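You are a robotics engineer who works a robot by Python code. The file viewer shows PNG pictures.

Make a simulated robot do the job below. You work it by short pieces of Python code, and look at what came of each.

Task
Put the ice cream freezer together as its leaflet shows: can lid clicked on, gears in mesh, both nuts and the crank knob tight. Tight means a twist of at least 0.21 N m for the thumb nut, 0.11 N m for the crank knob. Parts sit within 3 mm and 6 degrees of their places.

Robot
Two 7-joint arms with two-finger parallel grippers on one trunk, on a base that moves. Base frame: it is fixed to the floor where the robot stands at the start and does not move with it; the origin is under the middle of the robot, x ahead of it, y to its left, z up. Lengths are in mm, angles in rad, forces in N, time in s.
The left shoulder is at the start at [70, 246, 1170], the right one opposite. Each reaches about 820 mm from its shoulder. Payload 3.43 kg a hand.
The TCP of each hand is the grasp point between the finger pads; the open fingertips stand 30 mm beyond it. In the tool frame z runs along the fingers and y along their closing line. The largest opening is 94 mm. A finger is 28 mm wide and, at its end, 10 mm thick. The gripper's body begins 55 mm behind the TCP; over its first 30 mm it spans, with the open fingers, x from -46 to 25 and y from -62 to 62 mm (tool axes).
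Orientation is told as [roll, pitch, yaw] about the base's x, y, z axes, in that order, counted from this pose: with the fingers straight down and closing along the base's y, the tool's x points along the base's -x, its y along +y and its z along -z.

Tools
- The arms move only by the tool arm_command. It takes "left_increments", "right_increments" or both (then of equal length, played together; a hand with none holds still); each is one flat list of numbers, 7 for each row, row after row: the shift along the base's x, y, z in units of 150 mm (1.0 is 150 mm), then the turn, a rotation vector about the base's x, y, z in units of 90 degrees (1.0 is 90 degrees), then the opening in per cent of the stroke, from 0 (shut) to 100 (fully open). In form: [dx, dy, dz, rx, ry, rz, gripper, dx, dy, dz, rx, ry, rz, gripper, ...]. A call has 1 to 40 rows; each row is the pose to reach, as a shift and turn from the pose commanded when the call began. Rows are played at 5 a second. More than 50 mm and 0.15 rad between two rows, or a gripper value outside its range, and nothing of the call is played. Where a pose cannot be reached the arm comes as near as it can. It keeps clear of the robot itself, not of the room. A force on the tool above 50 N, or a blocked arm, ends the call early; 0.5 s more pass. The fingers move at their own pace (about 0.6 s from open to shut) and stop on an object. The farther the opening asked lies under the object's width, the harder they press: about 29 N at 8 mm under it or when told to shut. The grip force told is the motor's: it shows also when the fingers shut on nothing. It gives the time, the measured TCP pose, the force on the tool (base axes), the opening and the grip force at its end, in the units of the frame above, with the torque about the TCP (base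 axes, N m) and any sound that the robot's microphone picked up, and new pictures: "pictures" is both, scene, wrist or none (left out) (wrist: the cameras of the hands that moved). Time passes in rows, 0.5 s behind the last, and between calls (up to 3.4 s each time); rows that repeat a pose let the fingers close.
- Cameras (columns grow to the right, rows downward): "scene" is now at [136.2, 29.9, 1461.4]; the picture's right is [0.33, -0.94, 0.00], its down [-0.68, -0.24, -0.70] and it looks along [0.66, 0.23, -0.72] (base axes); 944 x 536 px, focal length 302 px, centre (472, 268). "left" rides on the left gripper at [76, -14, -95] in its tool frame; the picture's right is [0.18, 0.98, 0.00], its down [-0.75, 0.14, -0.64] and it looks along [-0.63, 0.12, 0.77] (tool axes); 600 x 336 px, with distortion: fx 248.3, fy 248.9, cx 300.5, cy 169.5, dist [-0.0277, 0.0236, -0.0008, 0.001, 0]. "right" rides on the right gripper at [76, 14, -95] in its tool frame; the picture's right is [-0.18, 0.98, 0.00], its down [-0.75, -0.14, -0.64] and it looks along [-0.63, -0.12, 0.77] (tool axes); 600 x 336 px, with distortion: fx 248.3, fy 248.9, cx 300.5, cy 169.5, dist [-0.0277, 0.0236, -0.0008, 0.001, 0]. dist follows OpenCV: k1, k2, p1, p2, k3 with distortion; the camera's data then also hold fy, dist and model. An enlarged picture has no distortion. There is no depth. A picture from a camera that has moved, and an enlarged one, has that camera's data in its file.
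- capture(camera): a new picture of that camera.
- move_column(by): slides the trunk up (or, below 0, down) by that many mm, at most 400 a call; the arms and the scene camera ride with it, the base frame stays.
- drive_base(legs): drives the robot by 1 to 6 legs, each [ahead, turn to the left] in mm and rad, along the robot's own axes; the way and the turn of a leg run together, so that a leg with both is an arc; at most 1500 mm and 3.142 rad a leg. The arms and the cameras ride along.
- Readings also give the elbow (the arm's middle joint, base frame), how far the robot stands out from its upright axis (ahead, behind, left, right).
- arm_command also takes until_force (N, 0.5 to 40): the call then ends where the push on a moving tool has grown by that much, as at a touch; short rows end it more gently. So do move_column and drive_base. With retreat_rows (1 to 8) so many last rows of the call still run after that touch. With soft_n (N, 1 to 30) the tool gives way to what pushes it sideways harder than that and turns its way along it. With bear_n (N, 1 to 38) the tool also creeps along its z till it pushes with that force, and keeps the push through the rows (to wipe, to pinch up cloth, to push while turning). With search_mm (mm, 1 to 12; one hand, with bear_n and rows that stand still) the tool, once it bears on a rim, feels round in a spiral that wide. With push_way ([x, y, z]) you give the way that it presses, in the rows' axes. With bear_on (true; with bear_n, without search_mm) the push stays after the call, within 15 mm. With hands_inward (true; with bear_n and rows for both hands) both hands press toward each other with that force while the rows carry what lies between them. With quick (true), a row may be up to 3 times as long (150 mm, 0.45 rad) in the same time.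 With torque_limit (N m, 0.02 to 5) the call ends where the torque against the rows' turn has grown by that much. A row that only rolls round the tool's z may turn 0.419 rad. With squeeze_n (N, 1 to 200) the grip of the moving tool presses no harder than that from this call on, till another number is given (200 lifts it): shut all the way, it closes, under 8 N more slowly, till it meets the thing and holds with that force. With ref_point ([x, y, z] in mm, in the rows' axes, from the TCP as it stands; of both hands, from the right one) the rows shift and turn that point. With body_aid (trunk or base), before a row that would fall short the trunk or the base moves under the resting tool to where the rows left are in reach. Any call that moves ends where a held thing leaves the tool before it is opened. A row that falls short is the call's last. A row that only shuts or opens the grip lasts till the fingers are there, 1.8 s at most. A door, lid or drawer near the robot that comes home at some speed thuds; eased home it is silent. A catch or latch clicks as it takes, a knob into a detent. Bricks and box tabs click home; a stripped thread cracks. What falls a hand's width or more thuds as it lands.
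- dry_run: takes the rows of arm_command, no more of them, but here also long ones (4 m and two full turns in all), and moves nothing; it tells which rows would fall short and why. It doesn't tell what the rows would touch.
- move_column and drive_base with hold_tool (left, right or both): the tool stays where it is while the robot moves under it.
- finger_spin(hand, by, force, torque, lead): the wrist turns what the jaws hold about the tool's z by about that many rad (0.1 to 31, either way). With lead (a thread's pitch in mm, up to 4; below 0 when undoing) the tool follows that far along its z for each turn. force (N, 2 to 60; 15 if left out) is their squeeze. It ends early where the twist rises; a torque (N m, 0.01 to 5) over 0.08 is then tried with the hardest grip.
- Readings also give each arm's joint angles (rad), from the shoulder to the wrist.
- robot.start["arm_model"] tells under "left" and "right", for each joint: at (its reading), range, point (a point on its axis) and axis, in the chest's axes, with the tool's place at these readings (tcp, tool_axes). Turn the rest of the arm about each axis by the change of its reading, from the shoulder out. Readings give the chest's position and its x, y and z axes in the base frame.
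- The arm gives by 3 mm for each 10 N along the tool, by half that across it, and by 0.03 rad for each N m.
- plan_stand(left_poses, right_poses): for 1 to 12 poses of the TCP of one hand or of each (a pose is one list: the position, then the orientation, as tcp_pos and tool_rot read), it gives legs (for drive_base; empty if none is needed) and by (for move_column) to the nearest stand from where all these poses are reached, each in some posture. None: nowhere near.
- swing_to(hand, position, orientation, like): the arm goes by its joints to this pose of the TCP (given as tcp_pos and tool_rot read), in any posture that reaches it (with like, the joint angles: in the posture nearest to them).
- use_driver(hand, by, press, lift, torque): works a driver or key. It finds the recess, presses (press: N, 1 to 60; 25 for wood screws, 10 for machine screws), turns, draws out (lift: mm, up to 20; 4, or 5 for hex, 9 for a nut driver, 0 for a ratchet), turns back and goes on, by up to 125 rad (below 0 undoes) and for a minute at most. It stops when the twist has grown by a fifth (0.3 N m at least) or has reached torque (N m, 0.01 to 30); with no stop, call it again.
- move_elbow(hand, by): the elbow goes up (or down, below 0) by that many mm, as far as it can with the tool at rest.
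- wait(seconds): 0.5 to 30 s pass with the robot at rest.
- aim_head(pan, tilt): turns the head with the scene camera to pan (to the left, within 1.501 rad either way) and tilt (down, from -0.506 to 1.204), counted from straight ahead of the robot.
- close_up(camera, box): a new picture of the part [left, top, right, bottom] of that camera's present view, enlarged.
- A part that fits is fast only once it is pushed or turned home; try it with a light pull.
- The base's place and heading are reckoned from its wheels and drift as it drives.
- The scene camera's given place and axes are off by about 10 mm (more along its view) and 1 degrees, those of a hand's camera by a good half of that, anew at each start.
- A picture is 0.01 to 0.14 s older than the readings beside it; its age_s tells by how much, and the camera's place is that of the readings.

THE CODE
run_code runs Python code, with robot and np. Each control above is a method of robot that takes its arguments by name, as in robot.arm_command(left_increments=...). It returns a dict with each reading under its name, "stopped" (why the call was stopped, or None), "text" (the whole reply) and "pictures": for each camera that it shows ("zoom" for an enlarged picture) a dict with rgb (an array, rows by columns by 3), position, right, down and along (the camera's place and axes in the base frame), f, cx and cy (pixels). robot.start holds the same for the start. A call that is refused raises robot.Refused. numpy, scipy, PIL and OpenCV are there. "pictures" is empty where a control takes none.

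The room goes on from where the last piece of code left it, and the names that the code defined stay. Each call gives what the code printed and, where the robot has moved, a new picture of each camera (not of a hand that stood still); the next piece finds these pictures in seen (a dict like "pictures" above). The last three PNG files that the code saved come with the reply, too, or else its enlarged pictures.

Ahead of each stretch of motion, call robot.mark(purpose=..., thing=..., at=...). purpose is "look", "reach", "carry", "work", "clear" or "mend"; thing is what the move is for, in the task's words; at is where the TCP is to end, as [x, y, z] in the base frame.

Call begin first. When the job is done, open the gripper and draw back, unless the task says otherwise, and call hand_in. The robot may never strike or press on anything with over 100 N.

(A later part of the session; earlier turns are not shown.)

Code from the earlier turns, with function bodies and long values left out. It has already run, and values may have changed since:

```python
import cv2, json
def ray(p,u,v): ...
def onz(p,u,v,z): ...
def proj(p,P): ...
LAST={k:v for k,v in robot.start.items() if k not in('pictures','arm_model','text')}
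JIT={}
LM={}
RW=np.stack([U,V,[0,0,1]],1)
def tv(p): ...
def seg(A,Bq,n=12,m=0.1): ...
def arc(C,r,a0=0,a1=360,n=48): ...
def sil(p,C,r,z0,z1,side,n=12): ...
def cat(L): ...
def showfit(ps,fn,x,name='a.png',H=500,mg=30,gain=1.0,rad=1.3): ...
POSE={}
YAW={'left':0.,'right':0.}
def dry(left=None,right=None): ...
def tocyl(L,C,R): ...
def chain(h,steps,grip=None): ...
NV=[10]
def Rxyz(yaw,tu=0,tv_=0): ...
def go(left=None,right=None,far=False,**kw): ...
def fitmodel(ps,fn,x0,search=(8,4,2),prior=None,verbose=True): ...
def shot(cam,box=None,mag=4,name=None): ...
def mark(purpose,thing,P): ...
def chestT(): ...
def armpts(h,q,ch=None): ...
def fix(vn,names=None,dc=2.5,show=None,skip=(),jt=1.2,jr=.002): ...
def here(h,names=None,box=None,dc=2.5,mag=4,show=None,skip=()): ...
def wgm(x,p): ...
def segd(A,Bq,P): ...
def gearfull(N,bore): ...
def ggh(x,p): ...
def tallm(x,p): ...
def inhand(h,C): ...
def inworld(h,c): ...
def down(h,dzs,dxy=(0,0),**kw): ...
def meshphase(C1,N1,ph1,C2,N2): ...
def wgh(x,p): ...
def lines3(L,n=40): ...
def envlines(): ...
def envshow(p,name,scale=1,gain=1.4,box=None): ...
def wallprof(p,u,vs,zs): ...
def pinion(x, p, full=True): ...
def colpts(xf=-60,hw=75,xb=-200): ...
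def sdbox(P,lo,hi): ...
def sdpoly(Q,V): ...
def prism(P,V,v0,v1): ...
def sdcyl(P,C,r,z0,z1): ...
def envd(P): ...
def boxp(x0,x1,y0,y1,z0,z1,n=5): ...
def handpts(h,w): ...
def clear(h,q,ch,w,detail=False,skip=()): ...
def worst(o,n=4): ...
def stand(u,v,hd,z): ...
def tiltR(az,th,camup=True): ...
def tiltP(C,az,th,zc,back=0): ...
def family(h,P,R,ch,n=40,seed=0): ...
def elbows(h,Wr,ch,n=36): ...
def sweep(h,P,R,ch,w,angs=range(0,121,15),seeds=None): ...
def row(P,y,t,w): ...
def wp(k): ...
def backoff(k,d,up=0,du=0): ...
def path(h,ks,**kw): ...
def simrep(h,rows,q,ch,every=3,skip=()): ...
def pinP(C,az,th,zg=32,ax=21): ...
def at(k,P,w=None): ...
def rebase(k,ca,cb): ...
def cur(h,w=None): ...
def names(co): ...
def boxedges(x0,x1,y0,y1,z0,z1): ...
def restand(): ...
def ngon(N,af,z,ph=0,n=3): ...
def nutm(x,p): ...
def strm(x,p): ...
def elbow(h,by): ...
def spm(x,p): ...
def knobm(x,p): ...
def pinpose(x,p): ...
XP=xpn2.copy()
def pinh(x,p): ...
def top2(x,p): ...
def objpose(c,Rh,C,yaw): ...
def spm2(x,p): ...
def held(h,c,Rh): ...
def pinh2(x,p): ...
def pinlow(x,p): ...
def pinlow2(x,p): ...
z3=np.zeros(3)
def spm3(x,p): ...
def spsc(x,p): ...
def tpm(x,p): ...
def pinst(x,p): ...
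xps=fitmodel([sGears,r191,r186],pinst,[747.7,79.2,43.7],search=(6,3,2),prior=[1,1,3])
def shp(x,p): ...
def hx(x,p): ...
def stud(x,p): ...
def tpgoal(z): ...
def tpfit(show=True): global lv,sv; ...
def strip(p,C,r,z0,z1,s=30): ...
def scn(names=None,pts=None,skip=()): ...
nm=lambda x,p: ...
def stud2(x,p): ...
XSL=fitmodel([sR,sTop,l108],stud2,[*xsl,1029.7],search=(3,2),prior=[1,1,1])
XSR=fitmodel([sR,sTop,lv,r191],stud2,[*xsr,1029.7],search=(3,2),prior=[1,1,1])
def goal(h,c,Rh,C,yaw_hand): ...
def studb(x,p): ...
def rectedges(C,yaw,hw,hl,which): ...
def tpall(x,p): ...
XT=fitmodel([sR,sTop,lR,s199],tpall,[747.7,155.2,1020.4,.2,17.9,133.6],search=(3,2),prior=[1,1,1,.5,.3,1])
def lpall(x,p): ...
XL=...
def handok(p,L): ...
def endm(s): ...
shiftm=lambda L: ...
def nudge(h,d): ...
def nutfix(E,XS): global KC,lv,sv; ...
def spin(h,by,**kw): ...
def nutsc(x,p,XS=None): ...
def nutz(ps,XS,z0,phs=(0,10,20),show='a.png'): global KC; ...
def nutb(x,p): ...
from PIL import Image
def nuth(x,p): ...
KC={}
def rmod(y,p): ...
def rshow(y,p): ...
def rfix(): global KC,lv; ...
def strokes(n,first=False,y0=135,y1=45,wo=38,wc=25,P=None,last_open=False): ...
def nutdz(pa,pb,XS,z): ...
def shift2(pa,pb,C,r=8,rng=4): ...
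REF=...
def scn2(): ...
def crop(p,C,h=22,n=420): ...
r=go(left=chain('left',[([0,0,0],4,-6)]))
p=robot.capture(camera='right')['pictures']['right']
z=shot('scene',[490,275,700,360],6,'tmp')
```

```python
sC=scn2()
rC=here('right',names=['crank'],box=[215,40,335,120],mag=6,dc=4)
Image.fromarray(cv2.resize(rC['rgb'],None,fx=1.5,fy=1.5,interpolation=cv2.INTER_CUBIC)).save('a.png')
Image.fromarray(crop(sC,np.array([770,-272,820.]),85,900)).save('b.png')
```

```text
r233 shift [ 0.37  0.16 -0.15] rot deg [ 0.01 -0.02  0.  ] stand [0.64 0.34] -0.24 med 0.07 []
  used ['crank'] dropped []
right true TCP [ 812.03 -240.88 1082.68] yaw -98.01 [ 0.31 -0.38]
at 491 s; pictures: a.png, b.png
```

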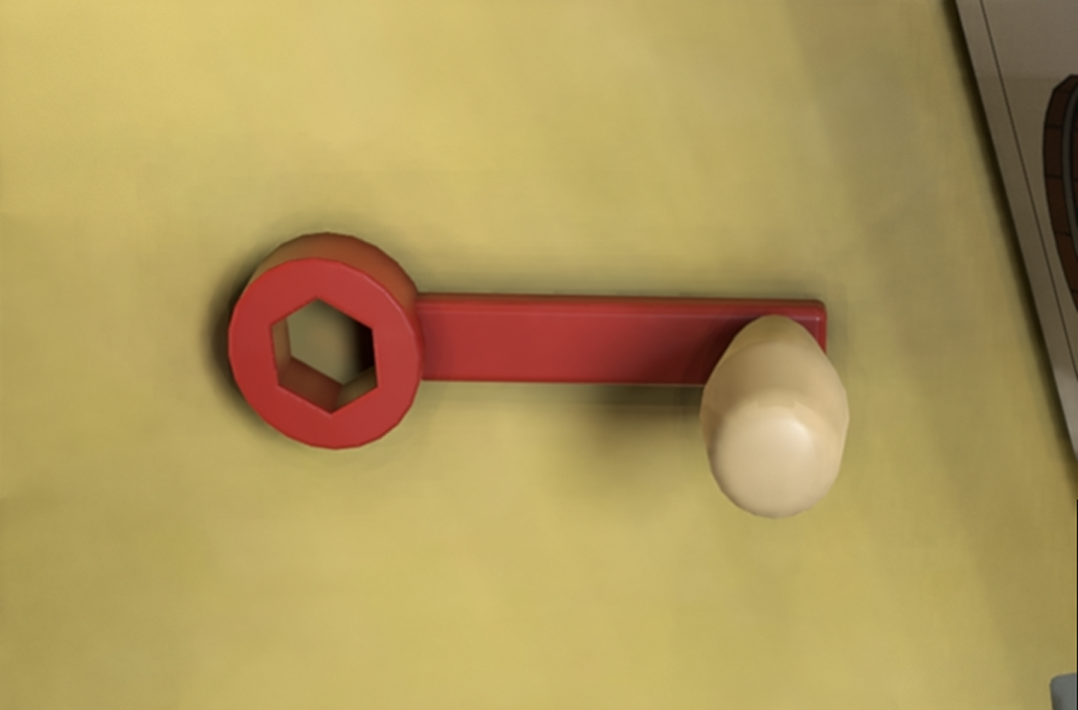

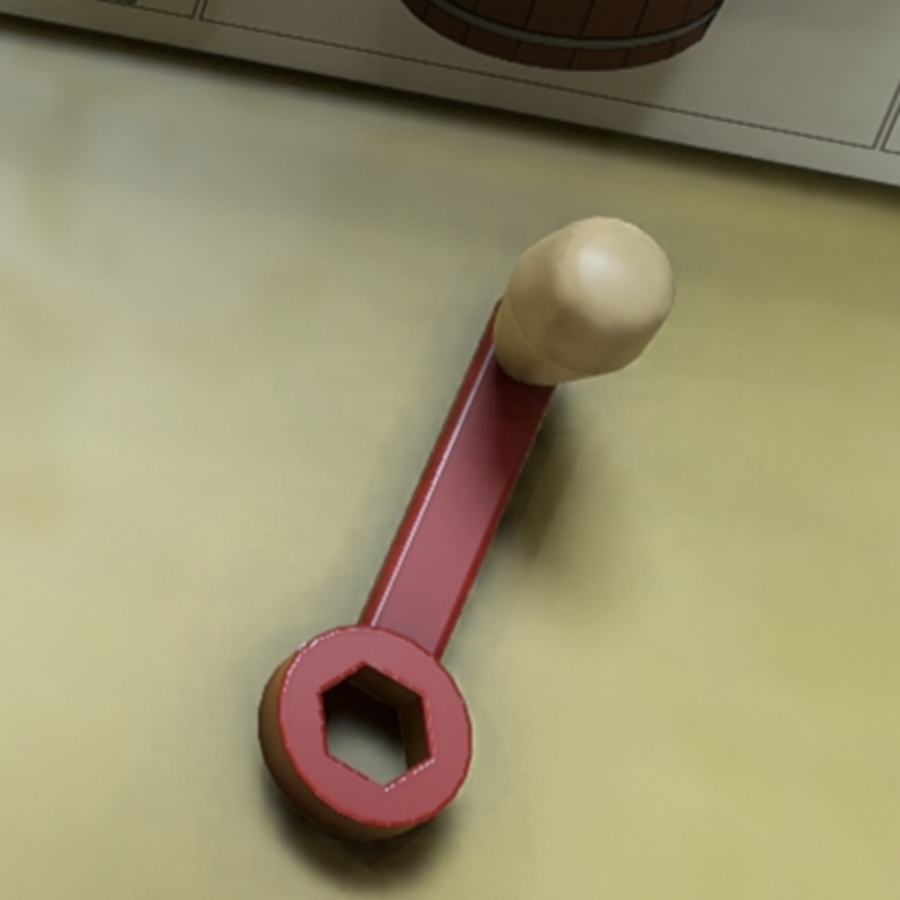

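```python
def crankm(x,p):
    # x: u,v,ztop,armdir,hex af,outer r,arm halfwidth,arm top dz
    L=ngon(6,x[4],0,30,n=5)+[arc([0,0,-.3],x[5],40,320,30)]
    e=p['position'][:2]-np.array(x[:2]); 
    for s_ in(-1,1): L+=[seg([20,s_*x[6],x[7]],[62,s_*x[6],x[7]],14)]
    return tocyl(L,np.array(x[:3]),Rxyz(x[3]))
for a0 in (-10,-14,-18):
    xc=fitmodel([rC,sC],crankm,[724.7,-263.4,812.6,a0,16.6,15.8,6.5,-5],search=(10,6,4,3,2),prior=[2,2,2,10,1,1,2,3])
showfit([rC,sC],crankm,xc,'a.png',520,gain=1.1)
# handle top by triangulation
def tri(obs):
    A=np.zeros((3,3)); b=np.zeros(3)
    for p,u_,v_ in obs:
        o,d=ray(p,u_,v_); d=d/np.linalg.norm(d); M=np.eye(3)-np.outer(d,d); A+=M; b+=M@o
    return np.linalg.solve(A,b)
C_=np.array([770,-272,820.]); uv=proj(sC,C_); m=85*sC['f']/np.linalg.norm(C_-sC['position'])
print('handle ball',tri([(rC,774/1.5,452/1.5),(sC,uv[0]+(608-450)*m/450,uv[1]+(280-450)*m/450)]))
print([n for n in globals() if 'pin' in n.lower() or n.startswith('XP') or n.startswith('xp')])
```

```text
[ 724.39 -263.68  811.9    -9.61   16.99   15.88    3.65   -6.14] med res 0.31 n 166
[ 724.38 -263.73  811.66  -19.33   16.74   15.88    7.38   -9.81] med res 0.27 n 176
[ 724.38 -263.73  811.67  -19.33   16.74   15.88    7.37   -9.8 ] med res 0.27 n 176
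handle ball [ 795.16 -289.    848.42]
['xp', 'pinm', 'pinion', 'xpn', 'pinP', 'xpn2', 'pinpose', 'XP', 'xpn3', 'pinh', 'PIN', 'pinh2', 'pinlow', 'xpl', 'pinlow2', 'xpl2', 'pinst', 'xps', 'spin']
at 491 s; pictures: a.png
```

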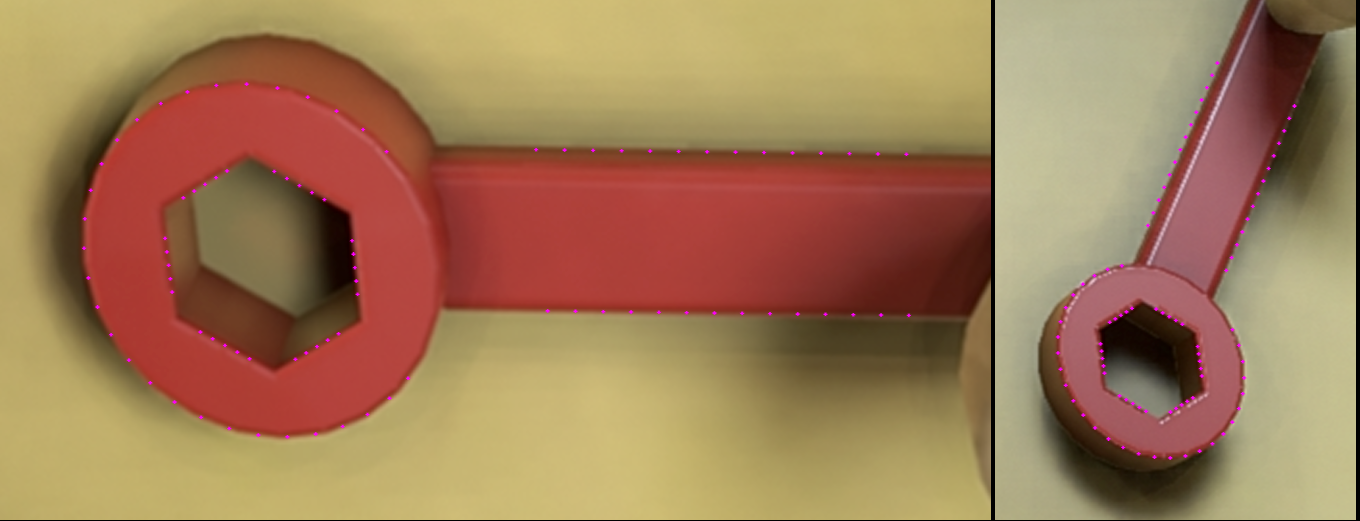

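```python
CK=np.array([724.38,-263.72,812.4]); AD=-19.33
ch=chestT(); ql=np.array(LAST['left_joint angles']); qr=np.array(LAST['right_joint angles'])
k0=cur('left',38)
rl=np.vstack([k0,path('left',[k0,at(k0,k0[:3]+[0,0,50]),row([890,205,1105],170,z3,50)])])
k1=cur('right',46)
rr=path('right',[k1,row([CK[0],CK[1],915],AD,z3,46),row([CK[0],CK[1],872],AD,z3,46)])
print(len(rl),len(rr)); qlw=simrep('left',rl,ql,ch,3); q=simrep('right',rr,qr,ch,3)
kG=row([CK[0],CK[1],832.3],AD,z3,46); q=simrep('right',path('right',[rr[-1],kG]),q,ch,3)
PP=np.array([749.2,78.6]); kP=row([*PP,1085],-64,z3,31)
rc=path('right',[kG,at(kG,kG[:3]+[0,0,60]),row([735,-150,1110],-40,z3,31),at(kP,kP[:3]+[0,-10,28]),kP,at(kP,kP[:3]-[0,0,14]),row([*PP,1071.5],-90,z3,31)])
q=simrep('right',rc,q,ch,3)
```

```text
17 14
0 [ 748.   38. 1055.   77.] elb [ 671.  350. 1344.] q [ 2.16  0.74  1.11  2.39  1.42  1.47 -0.81] err 0 [(('tips', 'tub'), 44.6), (('body', 'pin'), 50.7), (('fing', 'tub'), 64.5)]
3 [ 763.   54. 1105.   86.] elb [ 645.  364. 1356.] q [ 2.27  0.82  1.16  2.34  1.51  1.61 -0.83] err 0 [(('tips', 'tub'), 94.6), (('body', 'pin'), 98.6), (('fing', 'tub'), 114.6)]
6 [ 794.   92. 1105.  107.] elb [ 629.  381. 1346.] q [ 2.28  0.9   1.08  2.27  1.46  1.65 -0.64] err 0 [(('tips', 'tub'), 94.7), (('body', 'pin'), 98.7), (('fing', 'tub'), 114.7)]
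9 [ 826.  129. 1105.  128.] elb [ 619.  391. 1337.] q [ 2.28  0.96  1.03  2.17  1.42  1.69 -0.44] err 0 [(('tips', 'tub'), 94.8), (('body', 'pin'), 107.8), (('fing', 'tub'), 114.8)]
12 [ 858.  167. 1105.  149.] elb [ 615.  397. 1330.] q [ 2.28  0.99  0.99  2.05  1.38  1.72 -0.23] err 0 [(('cam', 'counter'), 85.6), (('tips', 'tub'), 94.9), (('fing', 'tub'), 114.9)]
15 [ 886.  201. 1105.  168.] elb [ 616.  398. 1326.] q [ 2.26  0.99  0.97  1.93  1.37  1.74 -0.04] err 0 [(('cam', 'counter'), 51.3), (('cam', 'bottles'), 92.5), (('tips', 'tub'), 96.4)]
16 [ 890.  205. 1105.  170.] elb [ 617.  398. 1326.] q [ 2.25  0.99  0.97  1.91  1.37  1.75 -0.01] err 0 [(('cam', 'counter'), 47.5), (('cam', 'bottles'), 88.8), (('tips', 'tub'), 97.4)]
0 [ 809. -242. 1078.  -96.] elb [ 691. -548. 1344.] q [ 2.38  0.98  0.91  2.37  1.44  1.55 -0.64] err 0 [(('tips', 'board'), 118.2), (('fing', 'board'), 121.5), (('body', 'board'), 147.3)]
3 [ 789. -247. 1038.  -77.] elb [ 693. -552. 1332.] q [ 2.33  1.    0.83  2.45  1.35  1.46 -0.86] err 0 [(('tips', 'board'), 115.5), (('fing', 'board'), 118.9), (('body', 'board'), 143.6)]
6 [ 766. -253.  994.  -56.] elb [ 678. -569. 1136.] q [ 0.85  1.11  2.11  2.49  0.55  2.17 -1.54] err 4 [(('tips', 'board'), 110.1), (('fing', 'board'), 114.0), (('body', 'board'), 135.4)]
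9 [ 743. -259.  950.  -36.] elb [ 650. -567. 1097.] q [ 0.53  1.07  2.23  2.49  0.34  2.19 -1.97] err 11 [(('tips', 'board'), 106.0), (('fing', 'board'), 111.1), (('body', 'board'), 130.0)]
12 [ 725. -264.  886.  -20.] elb [ 605. -574. 1078.] q [ 0.21  1.08  2.28  2.49  0.16  2.   -2.2 ] err 3 [(('tips', 'board'), 101.7), (('fing', 'board'), 109.2), (('back', 'board'), 130.5)]
13 [ 724. -264.  872.  -19.] elb [ 599. -575. 1076.] q [ 0.17  1.09  2.27  2.48  0.14  1.94 -2.19] err 0 [(('tips', 'board'), 97.9), (('fing', 'board'), 105.3), (('back', 'board'), 127.3)]
0 [ 724. -264.  862.  -19.] elb [ 597. -574. 1073.] q [ 0.16  1.08  2.26  2.46  0.12  1.92 -2.18] err 0 [(('tips', 'board'), 94.1), (('fing', 'board'), 100.3), (('body', 'table'), 118.0)]
2 [ 724. -264.  832.  -19.] elb [ 590. -569. 1063.] q [ 0.11  1.05  2.24  2.38  0.09  1.84 -2.17] err 0 [(('body', 'table'), 88.3), (('tips', 'board'), 88.3), (('fing', 'board'), 88.6)]
0 [ 724. -264.  846.  -19.] elb [ 593. -571. 1068.] q [ 0.13  1.06  2.25  2.42  0.1   1.87 -2.18] err 0 [(('tips', 'board'), 89.9), (('fing', 'board'), 93.1), (('body', 'table'), 102.2)]
3 [ 727. -235.  948.  -25.] elb [ 668. -546. 1080.] q [ 0.59  0.96  2.13  2.49  0.24  2.28 -2.12] err 12 [(('tips', 'board'), 121.4), (('fing', 'board'), 127.5), (('tips', 'strutL'), 142.0)]
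6 [ 732. -179. 1054.  -35.] elb [ 759. -495. 1140.] q [ 1.13  0.76  2.01  2.49  0.54  2.44 -1.74] err 2 [(('elbow', 'board'), 164.9), (('body', 'bridge'), 165.7), (('cam', 'bridge'), 169.2)]
9 [ 739.  -87. 1111.  -47.] elb [ 812. -386. 1167.] q [ 1.32  0.36  2.    2.23  0.51  2.61 -1.49] err 0 [(('elbow', 'board'), 132.1), (('upper', 'board'), 142.1), (('body', 'bridge'), 145.7)]
12 [ 747.   32. 1112.  -60.] elb [ 812. -271. 1174.] q [ 1.36 -0.03  1.93  1.82  0.37  2.6  -1.29] err 0 [(('tips', 'tub'), 102.3), (('body', 'pin'), 107.4), (('fing', 'tub'), 122.3)]
15 [ 749.   79. 1071.  -76.] elb [ 792. -233. 1144.] q [ 1.24 -0.17  1.89  1.65  0.22  2.56 -1.05] err 0 [(('tips', 'tub'), 61.2), (('body', 'pin'), 67.1), (('fing', 'tub'), 81.2)]
18 [ 749.   79. 1072.  -90.] elb [ 789. -231. 1137.] q [ 1.22 -0.18  1.91  1.65  0.15  2.62 -0.86] err 0 [(('tips', 'tub'), 61.5), (('body', 'pin'), 67.5), (('fing', 'tub'), 81.5)]
at 491 s; pictures: none, as the robot has not moved
```

```python
print([ (j['range']) for j in robot.start['arm_model']['right']['joints']] if 'joints' in robot.start['arm_model']['right'] else robot.start['arm_model']['right'].keys())
P_,R_,pts=armpts('right',qr,ch); print(pts.round())
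rr=path('right',[k1,row([775,-190,990],-62,z3,46),row([752,-195,915],-35,z3,46),row([CK[0],CK[1],868],AD,z3,46)])
print(len(rr)); q=simrep('right',rr,qr,ch,1); 
q=simrep('right',path('right',[rr[-1],kG]),q,ch,3)
rc=path('right',[kG,at(kG,kG[:3]+[0,0,35]),row([738,-175,925],-28,z3,31),row([742,-110,1105],-45,z3,31),at(kP,kP[:3]+[0,-10,28]),kP,at(kP,kP[:3]-[0,0,14]),row([*PP,1071.5],-90,z3,31)])
q=simrep('right',rc,q,ch,2)
dry(right=rr)
```

```text
dict_keys(['at', 'range', 'point', 'axis', 'slides', 'tcp', 'tool_axes'])
[[ 526. -265. 1226.]
 [ 532. -334. 1226.]
 [ 572. -403. 1261.]
 [ 689. -548. 1346.]
 [ 746. -454. 1329.]
 [ 810. -243. 1273.]
 [ 810. -242. 1218.]]
13
0 [ 809. -237. 1076.  -96.] elb [ 694. -544. 1345.] q [ 2.37  0.96  0.92  2.36  1.45  1.54 -0.63] err 0 [(('tips', 'board'), 117.5), (('fing', 'board'), 120.8), (('body', 'board'), 146.5)]
1 [ 804. -230. 1064.  -91.] elb [ 702. -538. 1345.] q [ 2.33  0.93  0.92  2.37  1.43  1.5  -0.66] err 0 [(('tips', 'board'), 116.2), (('fing', 'board'), 119.4), (('tips', 'strutL'), 144.2)]
2 [ 797. -220. 1045.  -83.] elb [ 715. -528. 1343.] q [ 2.28  0.89  0.91  2.39  1.41  1.44 -0.7 ] err 0 [(('tips', 'board'), 112.5), (('fing', 'board'), 115.7), (('tips', 'strutL'), 135.9)]
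3 [ 790. -210. 1027.  -76.] elb [ 727. -517. 1341.] q [ 2.23  0.84  0.91  2.4   1.38  1.38 -0.74] err 0 [(('tips', 'board'), 109.0), (('fing', 'board'), 112.4), (('tips', 'strutL'), 128.9)]
4 [ 783. -200. 1009.  -69.] elb [ 741. -503. 1338.] q [ 2.18  0.78  0.91  2.4   1.35  1.33 -0.77] err 0 [(('tips', 'board'), 106.0), (('fing', 'board'), 109.6), (('tips', 'strutL'), 123.5)]
5 [ 776. -193.  990.  -62.] elb [ 752. -491. 1333.] q [ 2.13  0.73  0.89  2.4   1.31  1.28 -0.82] err 0 [(('tips', 'board'), 102.9), (('fing', 'board'), 106.9), (('tips', 'strutL'), 117.3)]
6 [ 769. -191.  971.  -55.] elb [ 761. -483. 1327.] q [ 2.09  0.7   0.86  2.4   1.26  1.23 -0.88] err 0 [(('tips', 'board'), 99.4), (('fing', 'board'), 103.8), (('tips', 'strutL'), 111.7)]
7 [ 763. -193.  951.  -48.] elb [ 768. -476. 1321.] q [ 2.06  0.67  0.82  2.4   1.2   1.18 -0.94] err 0 [(('tips', 'board'), 95.8), (('fing', 'board'), 100.7), (('tips', 'strutL'), 107.3)]
8 [ 757. -194.  932.  -41.] elb [ 775. -469. 1314.] q [ 2.02  0.64  0.78  2.4   1.14  1.14 -0.99] err 0 [(('tips', 'board'), 92.6), (('fing', 'board'), 98.1), (('tips', 'strutL'), 103.3)]
9 [ 749. -205.  911.  -34.] elb [ 777. -469. 1307.] q [ 2.    0.63  0.71  2.41  1.07  1.08 -1.06] err 0 [(('tips', 'board'), 91.3), (('fing', 'board'), 97.5), (('tips', 'strutL'), 104.9)]
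10 [ 737. -231.  890.  -27.] elb [ 772. -480. 1303.] q [ 2.    0.67  0.59  2.45  0.96  1.02 -1.13] err 0 [(('tips', 'board'), 92.8), (('fing', 'board'), 99.7), (('tips', 'strutL'), 117.0)]
11 [ 729. -253.  875.  -22.] elb [ 766. -491. 1300.] q [ 2.01  0.7   0.49  2.47  0.87  0.97 -1.18] err 0 [(('tips', 'board'), 94.6), (('fing', 'board'), 102.0), (('body', 'board'), 124.0)]
12 [ 724. -264.  868.  -19.] elb [ 763. -495. 1298.] q [ 2.01  0.72  0.44  2.47  0.82  0.95 -1.21] err 0 [(('tips', 'board'), 96.3), (('fing', 'board'), 103.3), (('body', 'table'), 124.0)]
0 [ 724. -264.  859.  -19.] elb [ 767. -493. 1291.] q [ 1.98  0.71  0.44  2.45  0.79  0.94 -1.19] err 0 [(('tips', 'board'), 93.1), (('fing', 'board'), 98.8), (('body', 'table'), 115.0)]
2 [ 724. -264.  832.  -19.] elb [ 777. -485. 1269.] q [ 1.87  0.68  0.45  2.39  0.72  0.93 -1.14] err 0 [(('body', 'table'), 88.3), (('tips', 'board'), 88.3), (('fing', 'board'), 88.6)]
0 [ 725. -261.  846.  -20.] elb [ 773. -488. 1279.] q [ 1.92  0.69  0.46  2.42  0.76  0.94 -1.16] err 0 [(('tips', 'board'), 89.4), (('fing', 'board'), 92.7), (('body', 'table'), 102.3)]
2 [ 731. -218.  897.  -24.] elb [ 777. -469. 1305.] q [ 2.    0.63  0.64  2.45  0.98  1.04 -1.14] err 0 [(('tips', 'board'), 103.8), (('fing', 'board'), 111.1), (('tips', 'strutL'), 121.0)]
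4 [ 739. -164.  956.  -31.] elb [ 782. -444. 1327.] q [ 2.04  0.55  0.89  2.42  1.22  1.18 -1.09] err 0 [(('cam', 'bridge'), 115.9), (('tips', 'board'), 127.0), (('tips', 'strutL'), 131.5)]
6 [ 740. -136. 1033.  -38.] elb [ 768. -442. 1357.] q [ 2.15  0.55  1.1   2.39  1.45  1.34 -1.1 ] err 0 [(('body', 'bridge'), 120.0), (('cam', 'bridge'), 122.1), (('body', 'studs'), 132.4)]
8 [ 743.  -95. 1100.  -46.] elb [ 762. -417. 1384.] q [ 2.22  0.46  1.28  2.25  1.63  1.48 -1.05] err 0 [(('body', 'bridge'), 140.0), (('body', 'studs'), 150.1), (('tips', 'tub'), 150.1)]
10 [ 746.  -15. 1109.  -55.] elb [ 774. -337. 1387.] q [ 2.19  0.18  1.34  1.99  1.67  1.5  -0.88] err 0 [(('tips', 'tub'), 107.8), (('body', 'pin'), 115.1), (('fing', 'tub'), 125.3)]
12 [ 749.   64. 1100.  -63.] elb [ 771. -260. 1374.] q [ 2.14 -0.08  1.35  1.7   1.69  1.51 -0.76] err 0 [(('tips', 'tub'), 90.1), (('body', 'pin'), 94.3), (('fing', 'tub'), 110.1)]
14 [ 749.   79. 1071.  -76.] elb [ 773. -242. 1359.] q [ 2.09 -0.15  1.31  1.65  1.67  1.46 -0.51] err 0 [(('tips', 'tub'), 61.2), (('body', 'pin'), 67.1), (('fing', 'tub'), 81.2)]
16 [ 749.   79. 1071.  -88.] elb [ 773. -241. 1360.] q [ 2.1  -0.15  1.3   1.65  1.68  1.45 -0.31] err 0 [(('tips', 'tub'), 61.4), (('body', 'pin'), 67.4), (('fing', 'tub'), 81.4)]
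17 [ 749.   79. 1072.  -90.] elb [ 772. -241. 1361.] q [ 2.1  -0.15  1.3   1.65  1.68  1.45 -0.27] err 0 [(('tips', 'tub'), 61.5), (('body', 'pin'), 67.5), (('fing', 'tub'), 81.5)]
{'right': 13} every row is in reach
at 491 s; pictures: scene
```

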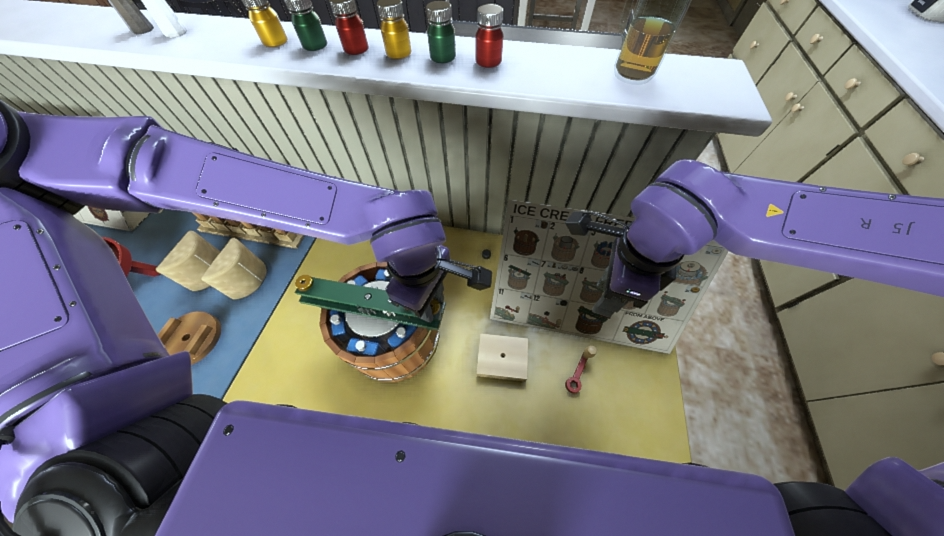

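```python
mark('clear','thumb nut',[890,205,1105])
r=go(left=chain('left',[([0,0,0],1,0,38)]))
k0=cur('left',38); rl=path('left',[k0,at(k0,k0[:3]+[0,0,50]),row([890,205,1105],170,z3,56)])
k1=cur('right',46); rr=path('right',[k1,row([777,-190,990],-62,z3,46),row([754,-195,912],-35,z3,46),row([CK[0],CK[1],862],AD,z3,46)],n=len(rl))
mark('reach','crank',[CK[0],CK[1],862])
r=go(left=rl,right=rr,far=True)
```

```text
left: P[ 747.21   39.93 1054.  ] yaw 75.80 tilt[-0.25 -0.23] w 38.6 gf 0.1 F[0.67 0.06 0.1 ] T[ 0.   -0.02  0.02] q[ 2.17  0.74  1.11  2.4   1.42  1.47 -0.83] elb[ 665.  356. 1345.]
t 491.2 chest z 1225.9 stopped:  left_mean force: [1.01, -0.27, 0.12] right_mean force: [-0.06, 0.09, -0.27]
  lag left [-1.15  3.01 -0.67] miss [-1.25  2.2  -0.7 ]
left: P[ 890.64  207.76 1104.93] yaw 170.03 tilt[-0.26  0.49] w 56.3 gf 0.1 F[-0.77  0.51 -0.4 ] T[-0.02 -0.   -0.02] q[ 2.26  0.98  0.95  1.9   1.38  1.74 -0.02] elb[ 618.  396. 1330.]
right: P[ 721.55 -264.3   863.3 ] yaw -19.35 tilt[ 0.25 -0.13] w 45.8 gf 0.2 F[-0.31 -0.52 -0.4 ] T[ 0.03 -0.03  0.  ] q[ 2.    0.71  0.42  2.47  0.79  0.93 -1.17] elb[ 767. -493. 1297.]
t 495.1 chest z 1225.9 stopped: 
  lag left [ 0.64  2.76 -0.07] miss [ 0.64  2.76 -0.07]
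  lag right [-2.83 -0.58  1.3 ] miss [-2.83 -0.58  1.3 ]
at 495 s; pictures: scene, right, left
```

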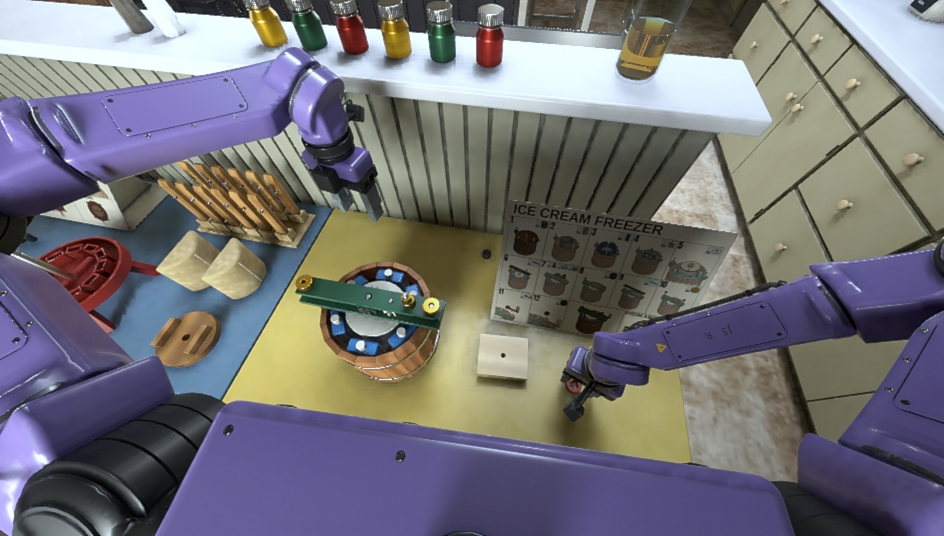

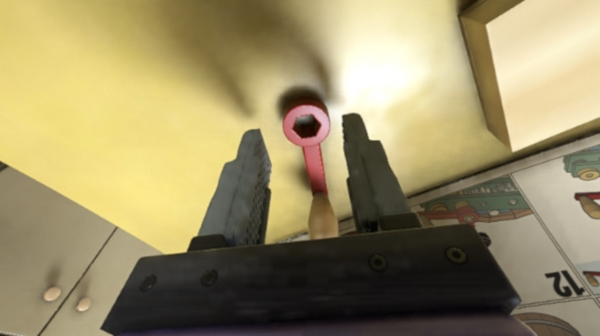

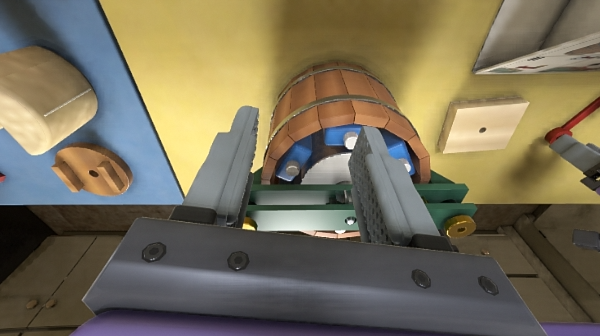

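```python
sB=scn2()
REF2={'knob':REF['knob'],'blockhole':([744,-104,830],14),'tablecorner':([1040,-150,900],20)}
for n,(C_,r_) in REF2.items(): print(n,shift2(s219,sB,C_,r_))
print(RW)
# tub motion from rim marks
rims=[n for n in LM if n.startswith('rim') and n not in('rim0','rim17','rim8','rim9')]
D={}
for n in rims:
    C_=RW.T@LM[n]; D[n]=(C_,)+shift2(s219,sB,C_,6,4); print(n,C_.round(),*D[n][1:])
print(xps)
Image.fromarray(crop(sB,np.array([749,62,1040.]),55,900)).save('a.png')
```

```text
knob (array([-0.03,  0.2 ]), 1.0)
blockhole (array([-0.03,  0.27]), 0.9)
tablecorner (array([-0.27,  0.3 ]), 1.2)
[[ 0.93 -0.36  0.  ]
 [ 0.36  0.93  0.  ]
 [ 0.    0.    1.  ]]
rim1 [800.  64. 971.] [1.98 0.34] 2.8
rim2 [828.  88. 971.] [1.7  0.63] 1.2
rim3 [847. 119. 971.] [1.3  0.87] 0.8
rim4 [853. 156. 971.] [0.92 0.93] 1.1
rim5 [847. 192. 971.] [0.3  0.77] 5.7
rim6 [828. 224. 971.] [0.02 0.63] 5.9
rim7 [800. 247. 971.] [4.19 0.79] 15.3
rim10 [694. 247. 971.] [-0.22 -1.03] 1.7
rim11 [666. 224. 971.] [ 0.1  -1.33] 2.0
rim12 [648. 192. 971.] [ 0.41 -1.56] 2.6
rim13 [641. 156. 971.] [ 0.72 -1.64] 4.0
rim14 [648. 120. 971.] [ 1.3  -1.65] 2.8
rim15 [666.  88. 971.] [ 1.72 -1.38] 2.0
rim16 [694.  64. 971.] [ 2.06 -0.95] 1.4
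[747.67  78.82  44.51]
at 495 s; pictures: a.png
```

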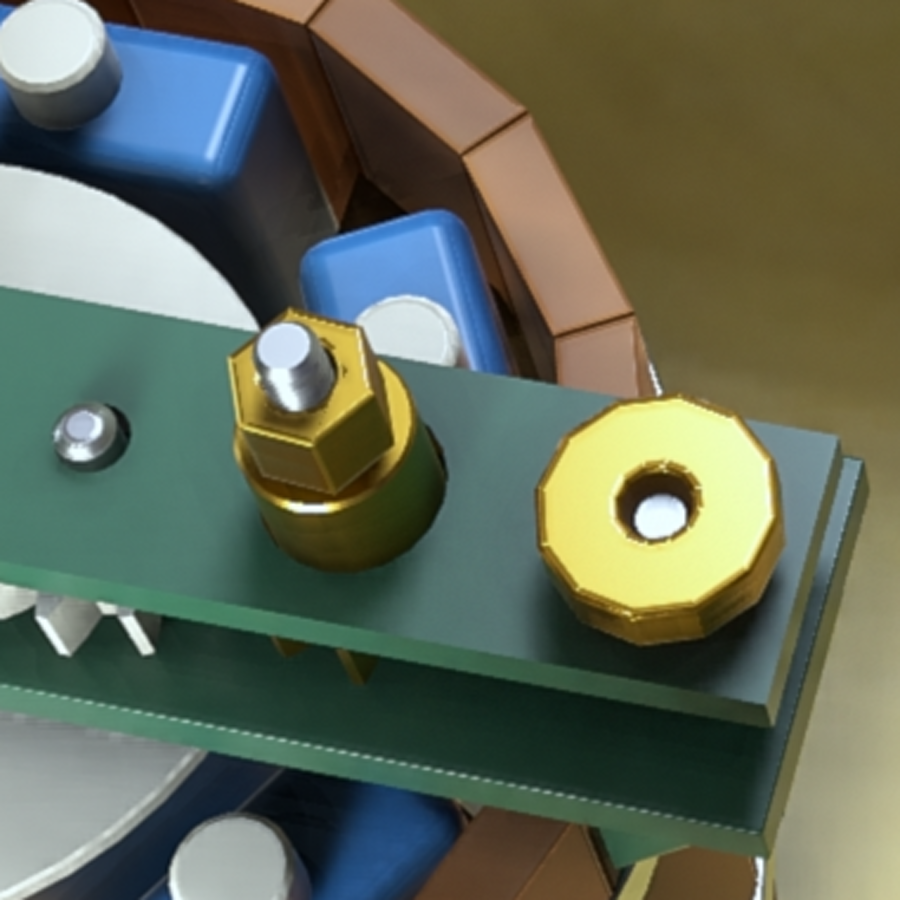

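```python
good=[n for n in rims if D[n][2]<4.5]
A=[];b=[]
for n in good:
    c=D[n][0][:2]-[747.3,155.7]; d=D[n][1]-[-.03,.24]
    A+=[[1,0,-c[1]],[0,1,c[0]]]; b+=list(d)
m=np.linalg.lstsq(np.array(A),np.array(b),rcond=None)[0]; print(m[:2],np.degrees(m[2]),(np.array(A)@m-b).round(2))
def mv(P):
    P=np.array(P,float); c=P[:2]-[747.3,155.7]; P[:2]+=m[:2]+m[2]*np.array([-c[1],c[0]]); return P
LM_old={k:np.array(v).copy() for k,v in LM.items()}; OLD=dict(XT=XT.copy(),XL=XL.copy(),XSL=np.array(XSL).copy(),XSR=np.array(XSR).copy())
for n in LM:
    if n.startswith('rim'): LM[n]=RW@mv(RW.T@LM[n])
XT=mv(XT); XT[3]+=np.degrees(m[2]); XL=mv(XL); XL[3]+=np.degrees(m[2]); XSL=mv(XSL); XSR=mv(XSR); PP=mv([747.5,78.9]); print(XT,XSL,XSR,PP)
sB=fix(sB['name'],skip=('crank',),jt=.4,jr=.0008)
print(XP)
def hexm(x,p):
    # u,v,hex phase,ztop,af
    C=np.array([x[0],x[1],0]); e=p['position'][:2]-C[:2]; ea=np.degrees(np.arctan2(e[1],e[0])); key=(id(p),'hexm')
    if key not in KC: KC[key]=[k for k in range(6) if abs((x[2]+30+60*k-ea+180)%360-180)<75]
    Eb=ngon(6,x[4],1038.3,x[2],n=5)
    L=ngon(6,x[4]-.3,x[3],x[2],n=6)+[Eb[k] for k in KC[key]]
    return [(a+C,t) for a,t in L]+[sil(p,C,11,1022,1036,s_) for s_ in(-1,1)]+[arc(C+[0,0,1038.2],10.8,ea-70,ea+70,14)]
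for ph in (0,10,20,30,40,50):
    KC={}; x=fitmodel([sB],hexm,[*PP,ph,1051.7,15.9],search=(8,5,3,2),prior=[1,1,15,.3,.2])
```

```text
[ 0.9 -0.6] 0.7035654096393947 [ 0.02 -0.05  0.    0.01  0.02 -0.   -0.05  0.02 -0.03  0.02 -0.06 -0.02  0.02 -0.01  0.15 -0.01  0.01  0.07 -0.01  0.03 -0.06 -0.05]
[ 748.57  154.38 1020.7     0.94   17.95  133.85] [ 746.89  272.95 1030.03] [ 749.67   37.17 1029.92] [749.34  78.31]
s234 shift [ 0.03 -0.1   0.18] rot deg [-0.   -0.01 -0.05] stand [0.64 0.34] -0.24 med 0.75 []
  used ['rim1', 'rim2', 'rim3', 'rim4', 'rim5', 'rim6', 'rim7', 'rim10', 'rim11', 'rim12', 'rim13', 'rim14', 'rim15', 'rim16'] dropped []
[1070.1  -391.24  799.      9.33   -0.      0.     10.95   39.58   15.91   53.09   41.34]
[ 749.65   78.12    4.26 1051.68   16.  ] med res 0.76 n 82
[ 749.32   78.18   23.29 1051.76   15.96] med res 0.61 n 84
[ 749.27   78.2    27.32 1051.73   15.96] med res 0.55 n 84
[ 749.27   78.23   28.79 1051.73   15.95] med res 0.58 n 80
[ 749.25   78.18   30.81 1051.73   15.94] med res 0.60 n 80
[ 749.76   78.01   45.03 1051.64   15.97] med res 0.91 n 75
at 495 s; pictures: none, as the robot has not moved
```

```python
sB0=tv(sB['name'])
C_=np.array([749,62,1040.]); 
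# the crop was made before the re-registration; redo it and mark the model
def cropov(p,C,h,P,n=900):
    uv=proj(p,C); m_=int(h*p['f']/np.linalg.norm(C-p['position'])); im=cv2.resize(cv2.getRectSubPix(p['rgb'],(2*m_,2*m_),(float(uv[0]),float(uv[1]))),(n,n),interpolation=cv2.INTER_CUBIC)
    for a,b in (proj(p,P)-uv)*n/(2*m_)+(n-1)/2: cv2.circle(im,(int(round(a)),int(round(b))),2,(255,0,255),-1)
    return im
uv=proj(sB,C_); m_=int(2*55*sB['f']/np.linalg.norm(C_-sB['position']))
V_=np.array([onz(sB,*(uv+(np.array(q)-449.5)*m_/900),1051.7) for q in [(290,310),(357,325),(383,398),(318,452),(243,432),(228,355)]])
c=V_.mean(0); print(c,np.degrees(np.arctan2(*(V_-c)[:,[1,0]].T))%60,np.linalg.norm(V_-c,axis=1))
def hexm2(x,p):
    C=np.array([x[0],x[1],0]); return [(a+C,t) for a,t in ngon(6,x[4],x[3],x[2],n=8)]
ims=[]
for ph in (22,28,34):
    x=fitmodel([sB],hexm2,[*PP,ph,1051.5,15.9],search=(5,3,2,2),prior=[1,1,30,.1,.3])
xhx=x
Image.fromarray(cropov(sB,np.r_[PP,1048],20,cat(hexm2(x,sB))[0])).save('a.png')
```

```text
[ 749.43   78.06 1051.7 ] [28.33 33.38 27.24 28.72 30.04 23.83] [ 9.32  8.91 10.    9.88  9.3   9.72]
[ 749.37   78.36   27.35 1051.5    15.82] med res 0.21 n 48
[ 749.37   78.36   27.25 1051.5    15.82] med res 0.22 n 48
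[ 749.37   78.36   27.54 1051.5    15.82] med res 0.20 n 48
at 495 s; pictures: a.png
```

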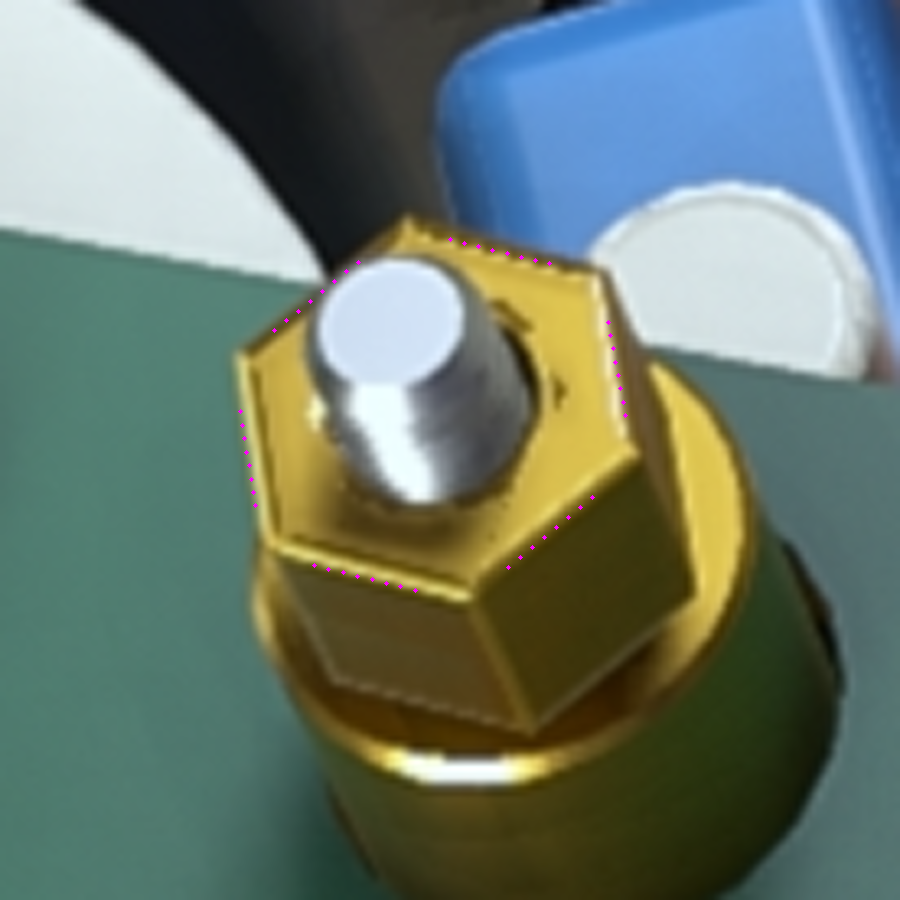

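```python
HX=np.array([749.37,78.36,1051.7]); HP=27.4
rv=here('right',names=['crank'],box=[220,50,400,230],mag=6,dc=4)
def crankh(x,p):
    # x: u,v,ztop,armdir,rx,ry ; seen from the side away from the arm
    L=ngon(6,16.75,-.35,30,n=5)+[arc([0,0,-.6],15.9,-50,50,14),arc([0,0,-13.2],15.9,130,230,14)]
    for s_ in(-1,1): L+=[seg([24,s_*6.75,-7.5],[60,s_*6.75,-7.5],14)]
    return tocyl(L,np.array(x[:3]),Rxyz(*x[3:6]))
x=fitmodel([rv],crankh,[*CK,AD,0,0],search=(12,8,5,3,2),prior=[2,2,.1,5,.05,.05]); print(x[:3]-POSE['right'][0])
showfit([rv],crankh,x,'a.png',700,gain=1.0)
```

```text
r235 shift [ 0.37 -0.11  0.22] rot deg [-0.   -0.01  0.  ] stand [0.64 0.34] -0.24 med 0.04 []
  used ['crank'] dropped []
right true TCP [ 722.19 -264.23  862.82] yaw -19.34 [ 0.24 -0.14]
[ 724.57 -263.64  812.4   -19.08    0.      0.  ] med res 0.44 n 70
[  2.38   0.59 -50.41]
at 495 s; pictures: a.png
```

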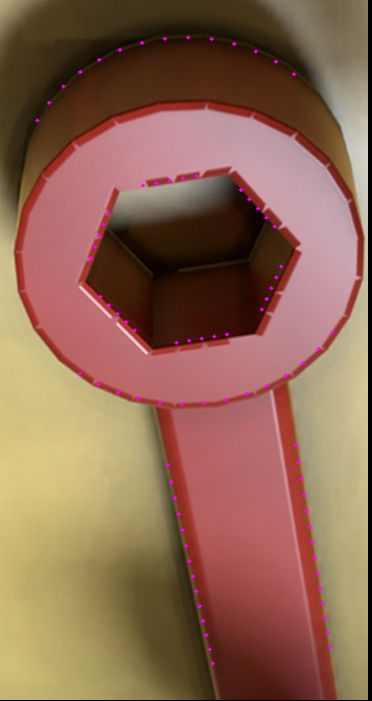

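```python
mark('reach','crank',[x[0],x[1],832])
k0=cur('right',46)
r=go(right=path('right',[k0,row([x[0],x[1],848],x[3],z3,46),row([x[0],x[1],832.2],x[3],z3,46)],speed=15))
rv=here('right',names=['crank'],box=[220,50,400,230],mag=6,dc=4)
x=fitmodel([rv],crankh,[*CK,AD,0,0],search=(12,8,5,3,2),prior=[2,2,.1,5,.05,.05]); print(x[:3]-POSE['right'][0])
```

```text
right: P[ 725.85 -264.27  832.51] yaw -19.01 tilt[ 0.05 -0.09] w 45.8 gf 0.1 F[-0.11 -0.28 -0.7 ] T[ 0.02  0.   -0.01] q[ 1.88  0.68  0.44  2.39  0.72  0.92 -1.13] elb[ 777. -481. 1273.]
t 496.6 chest z 1225.6 stopped: 
  lag right [-1.55 -1.2   1.61] miss [ 1.28 -0.62  0.31]
r236 shift [ 0.07  0.73 -0.2 ] rot deg [0.01 0.   0.01] stand [0.64 0.34] -0.24 med 0.07 []
  used ['crank'] dropped []
right true TCP [ 725.55 -263.28  832.04] yaw -19.01 [ 0.08 -0.07]
[ 724.71 -262.76  812.43  -19.9    -0.     -0.  ] med res 0.74 n 84
[ -0.84   0.51 -19.61]
at 497 s; pictures: scene, right, 2706_zoom.png, 2707_zoom.png, 2708_zoom.png
```

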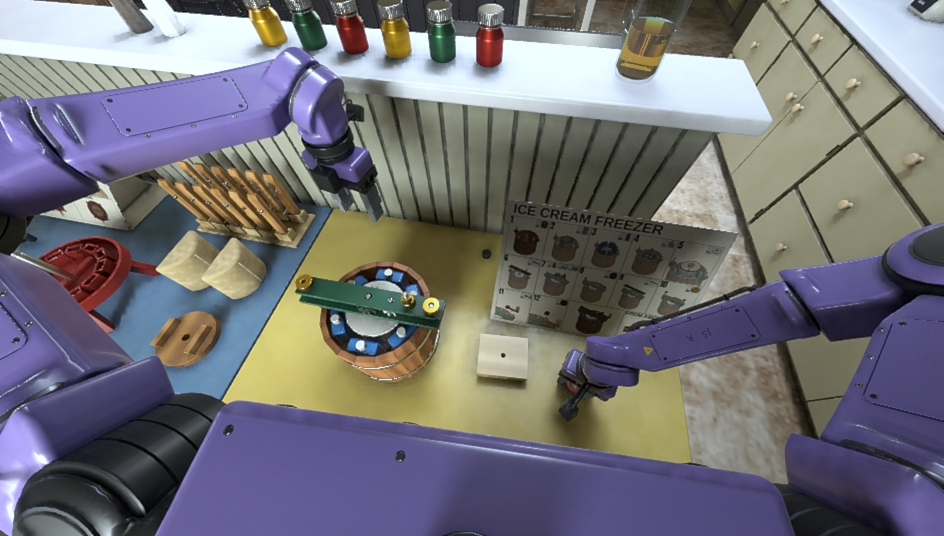

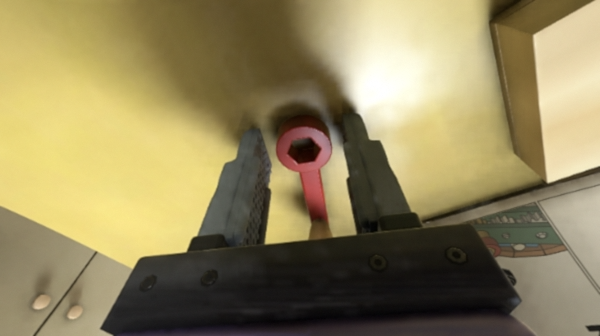

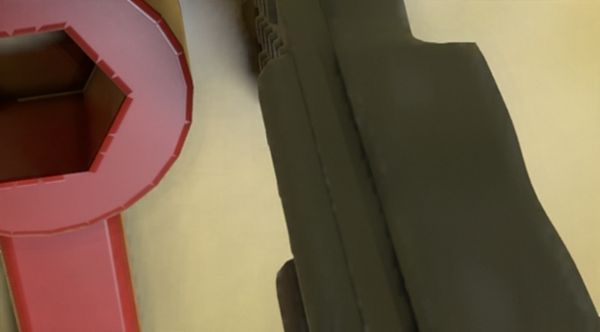

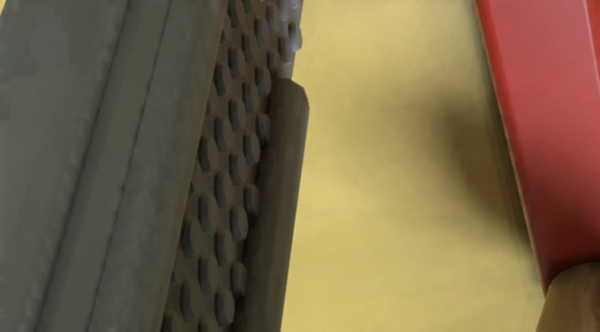

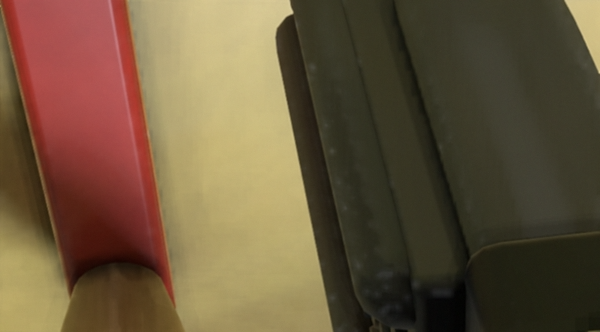

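```python
r=go(right=chain('right',[([0,0,0],1,0,0)]))
NV[0]+=1; vn='r%d'%NV[0]; shot('right',[220,50,400,230],6,vn); JIT[vn]=JIT[rv['name']].copy(); rv=tv(vn)
def crankh(x,p):
    L=ngon(6,16.75,-.35,30,n=5)+[arc([0,0,-.6],15.85,-45,45,14),arc([0,0,-13.2],15.85,135,225,14)]
    for s_ in(-1,1): L+=[seg([24,s_*6.6,-7.5],[60,s_*6.6,-7.5],14)]
    return tocyl(L,np.array(x[:3]),Rxyz(*x[3:6]))
x=fitmodel([rv],crankh,[*POSE['right'][0][:2]+[-.8,.3],812.4,AD,0,0],search=(12,8,5,3,2),prior=[2,2,.1,5,.05,.05]); print(x[:3]-POSE['right'][0])
showfit([rv],crankh,x,'a.png',800,gain=1.0)
cCr=inhand('right',x[:3]); RCr=POSE['right'][1].T@Rxyz(*x[3:6]); print(cCr); rv0=rv
```

```text
right: P[ 725.58 -263.11  832.09] yaw -19.00 tilt[ 0.05 -0.14] w 31.4 gf 29.0 F[-0.05 -0.41 -0.3 ] T[-0.   -0.01 -0.03] q[ 1.88  0.68  0.44  2.39  0.71  0.92 -1.14] elb[ 777. -481. 1273.]
t 497.1 chest z 1225.5 stopped:  left_mean force: [0.1, 0.16, -0.18] right_mean force: [-0.14, 0.23, -0.14]
  lag right [-1.52 -1.04  1.67] miss [0.03 0.16 0.05]
[ 725.01 -262.66  812.42  -19.86   -0.     -0.  ] med res 0.54 n 77
[ -0.57   0.46 -19.67]
[ 0.73  0.21 19.67]
at 497 s; pictures: scene, right, a.png
```

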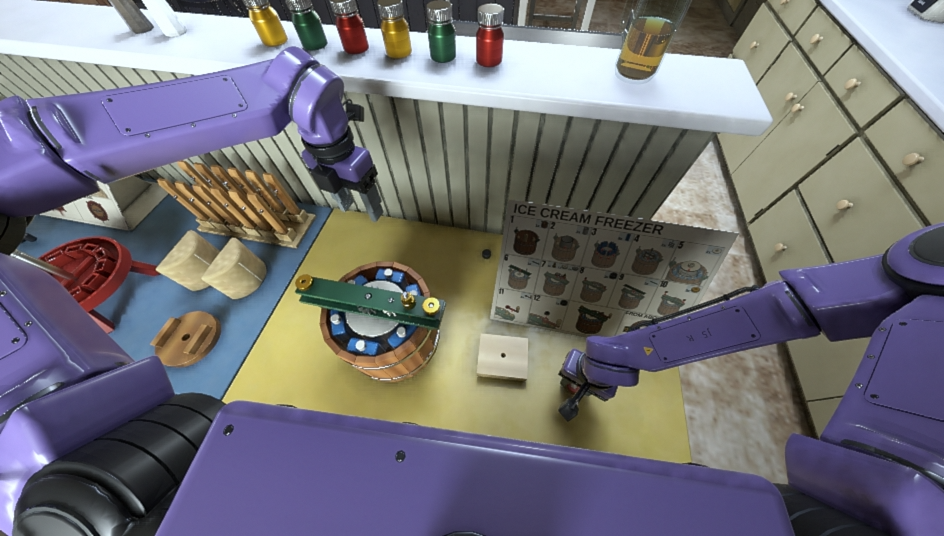

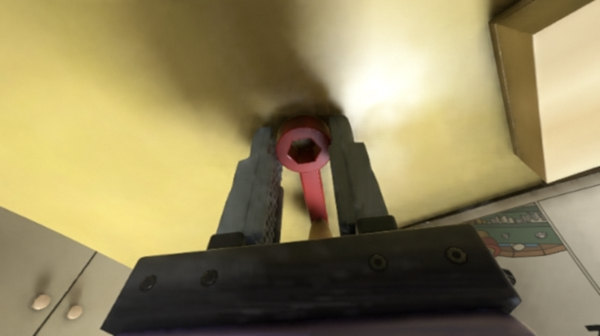

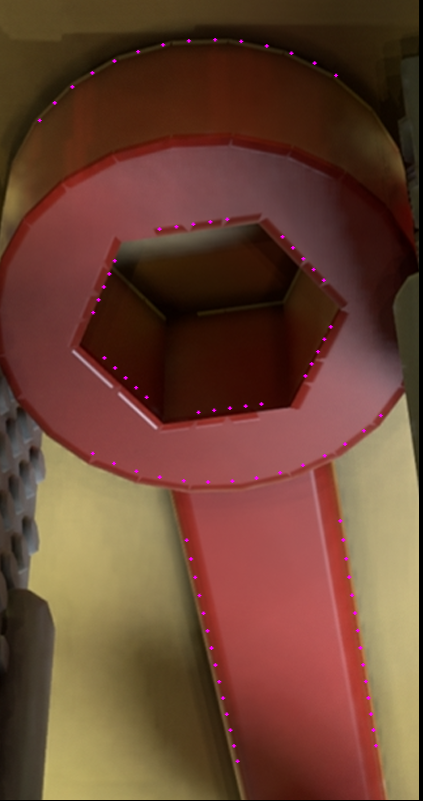

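```python
def crankg(x,p):
    # x: u,v,ztop,armdir,rx,ry, af, R, H, hw, hz
    af,R_,H_,hw,hz=x[6:11]
    L=ngon(6,af,-.5,30,n=6)+[arc([0,0,-.6],R_,-55,55,16),arc([0,0,-H_+.5],R_,135,225,14),arc([0,0,-.6],R_,130,230,14)]
    for s_ in(-1,1): L+=[seg([24,s_*hw,hz],[60,s_*hw,hz],14)]
    return tocyl(L,np.array(x[:3]),Rxyz(*x[3:6]))
for dz in (0,1):
    xg=fitmodel([rv],crankg,[x[0]+.3,x[1]-.3,812.4+dz,-19.5,0,0,16.75,15.9,13.7,6.8,-7.5],search=(12,8,5,4,3,2),prior=[2,2,2,5,.05,.05,.5,.03,1,1,.2]); print(xg[:3]-POSE['right'][0])
showfit([rv],crankg,xg,'a.png',900,gain=1.2)
```

```text
[ 724.77 -262.82  813.6   -19.7     0.      0.     16.71   15.9    14.6     6.84   -7.5 ] med res 0.26 n 107
[ -0.81   0.3  -18.49]
[ 724.71 -262.78  813.7   -19.7     0.      0.     16.7    15.9    14.56    6.83   -7.5 ] med res 0.28 n 107
[ -0.86   0.33 -18.4 ]
at 497 s; pictures: a.png
```

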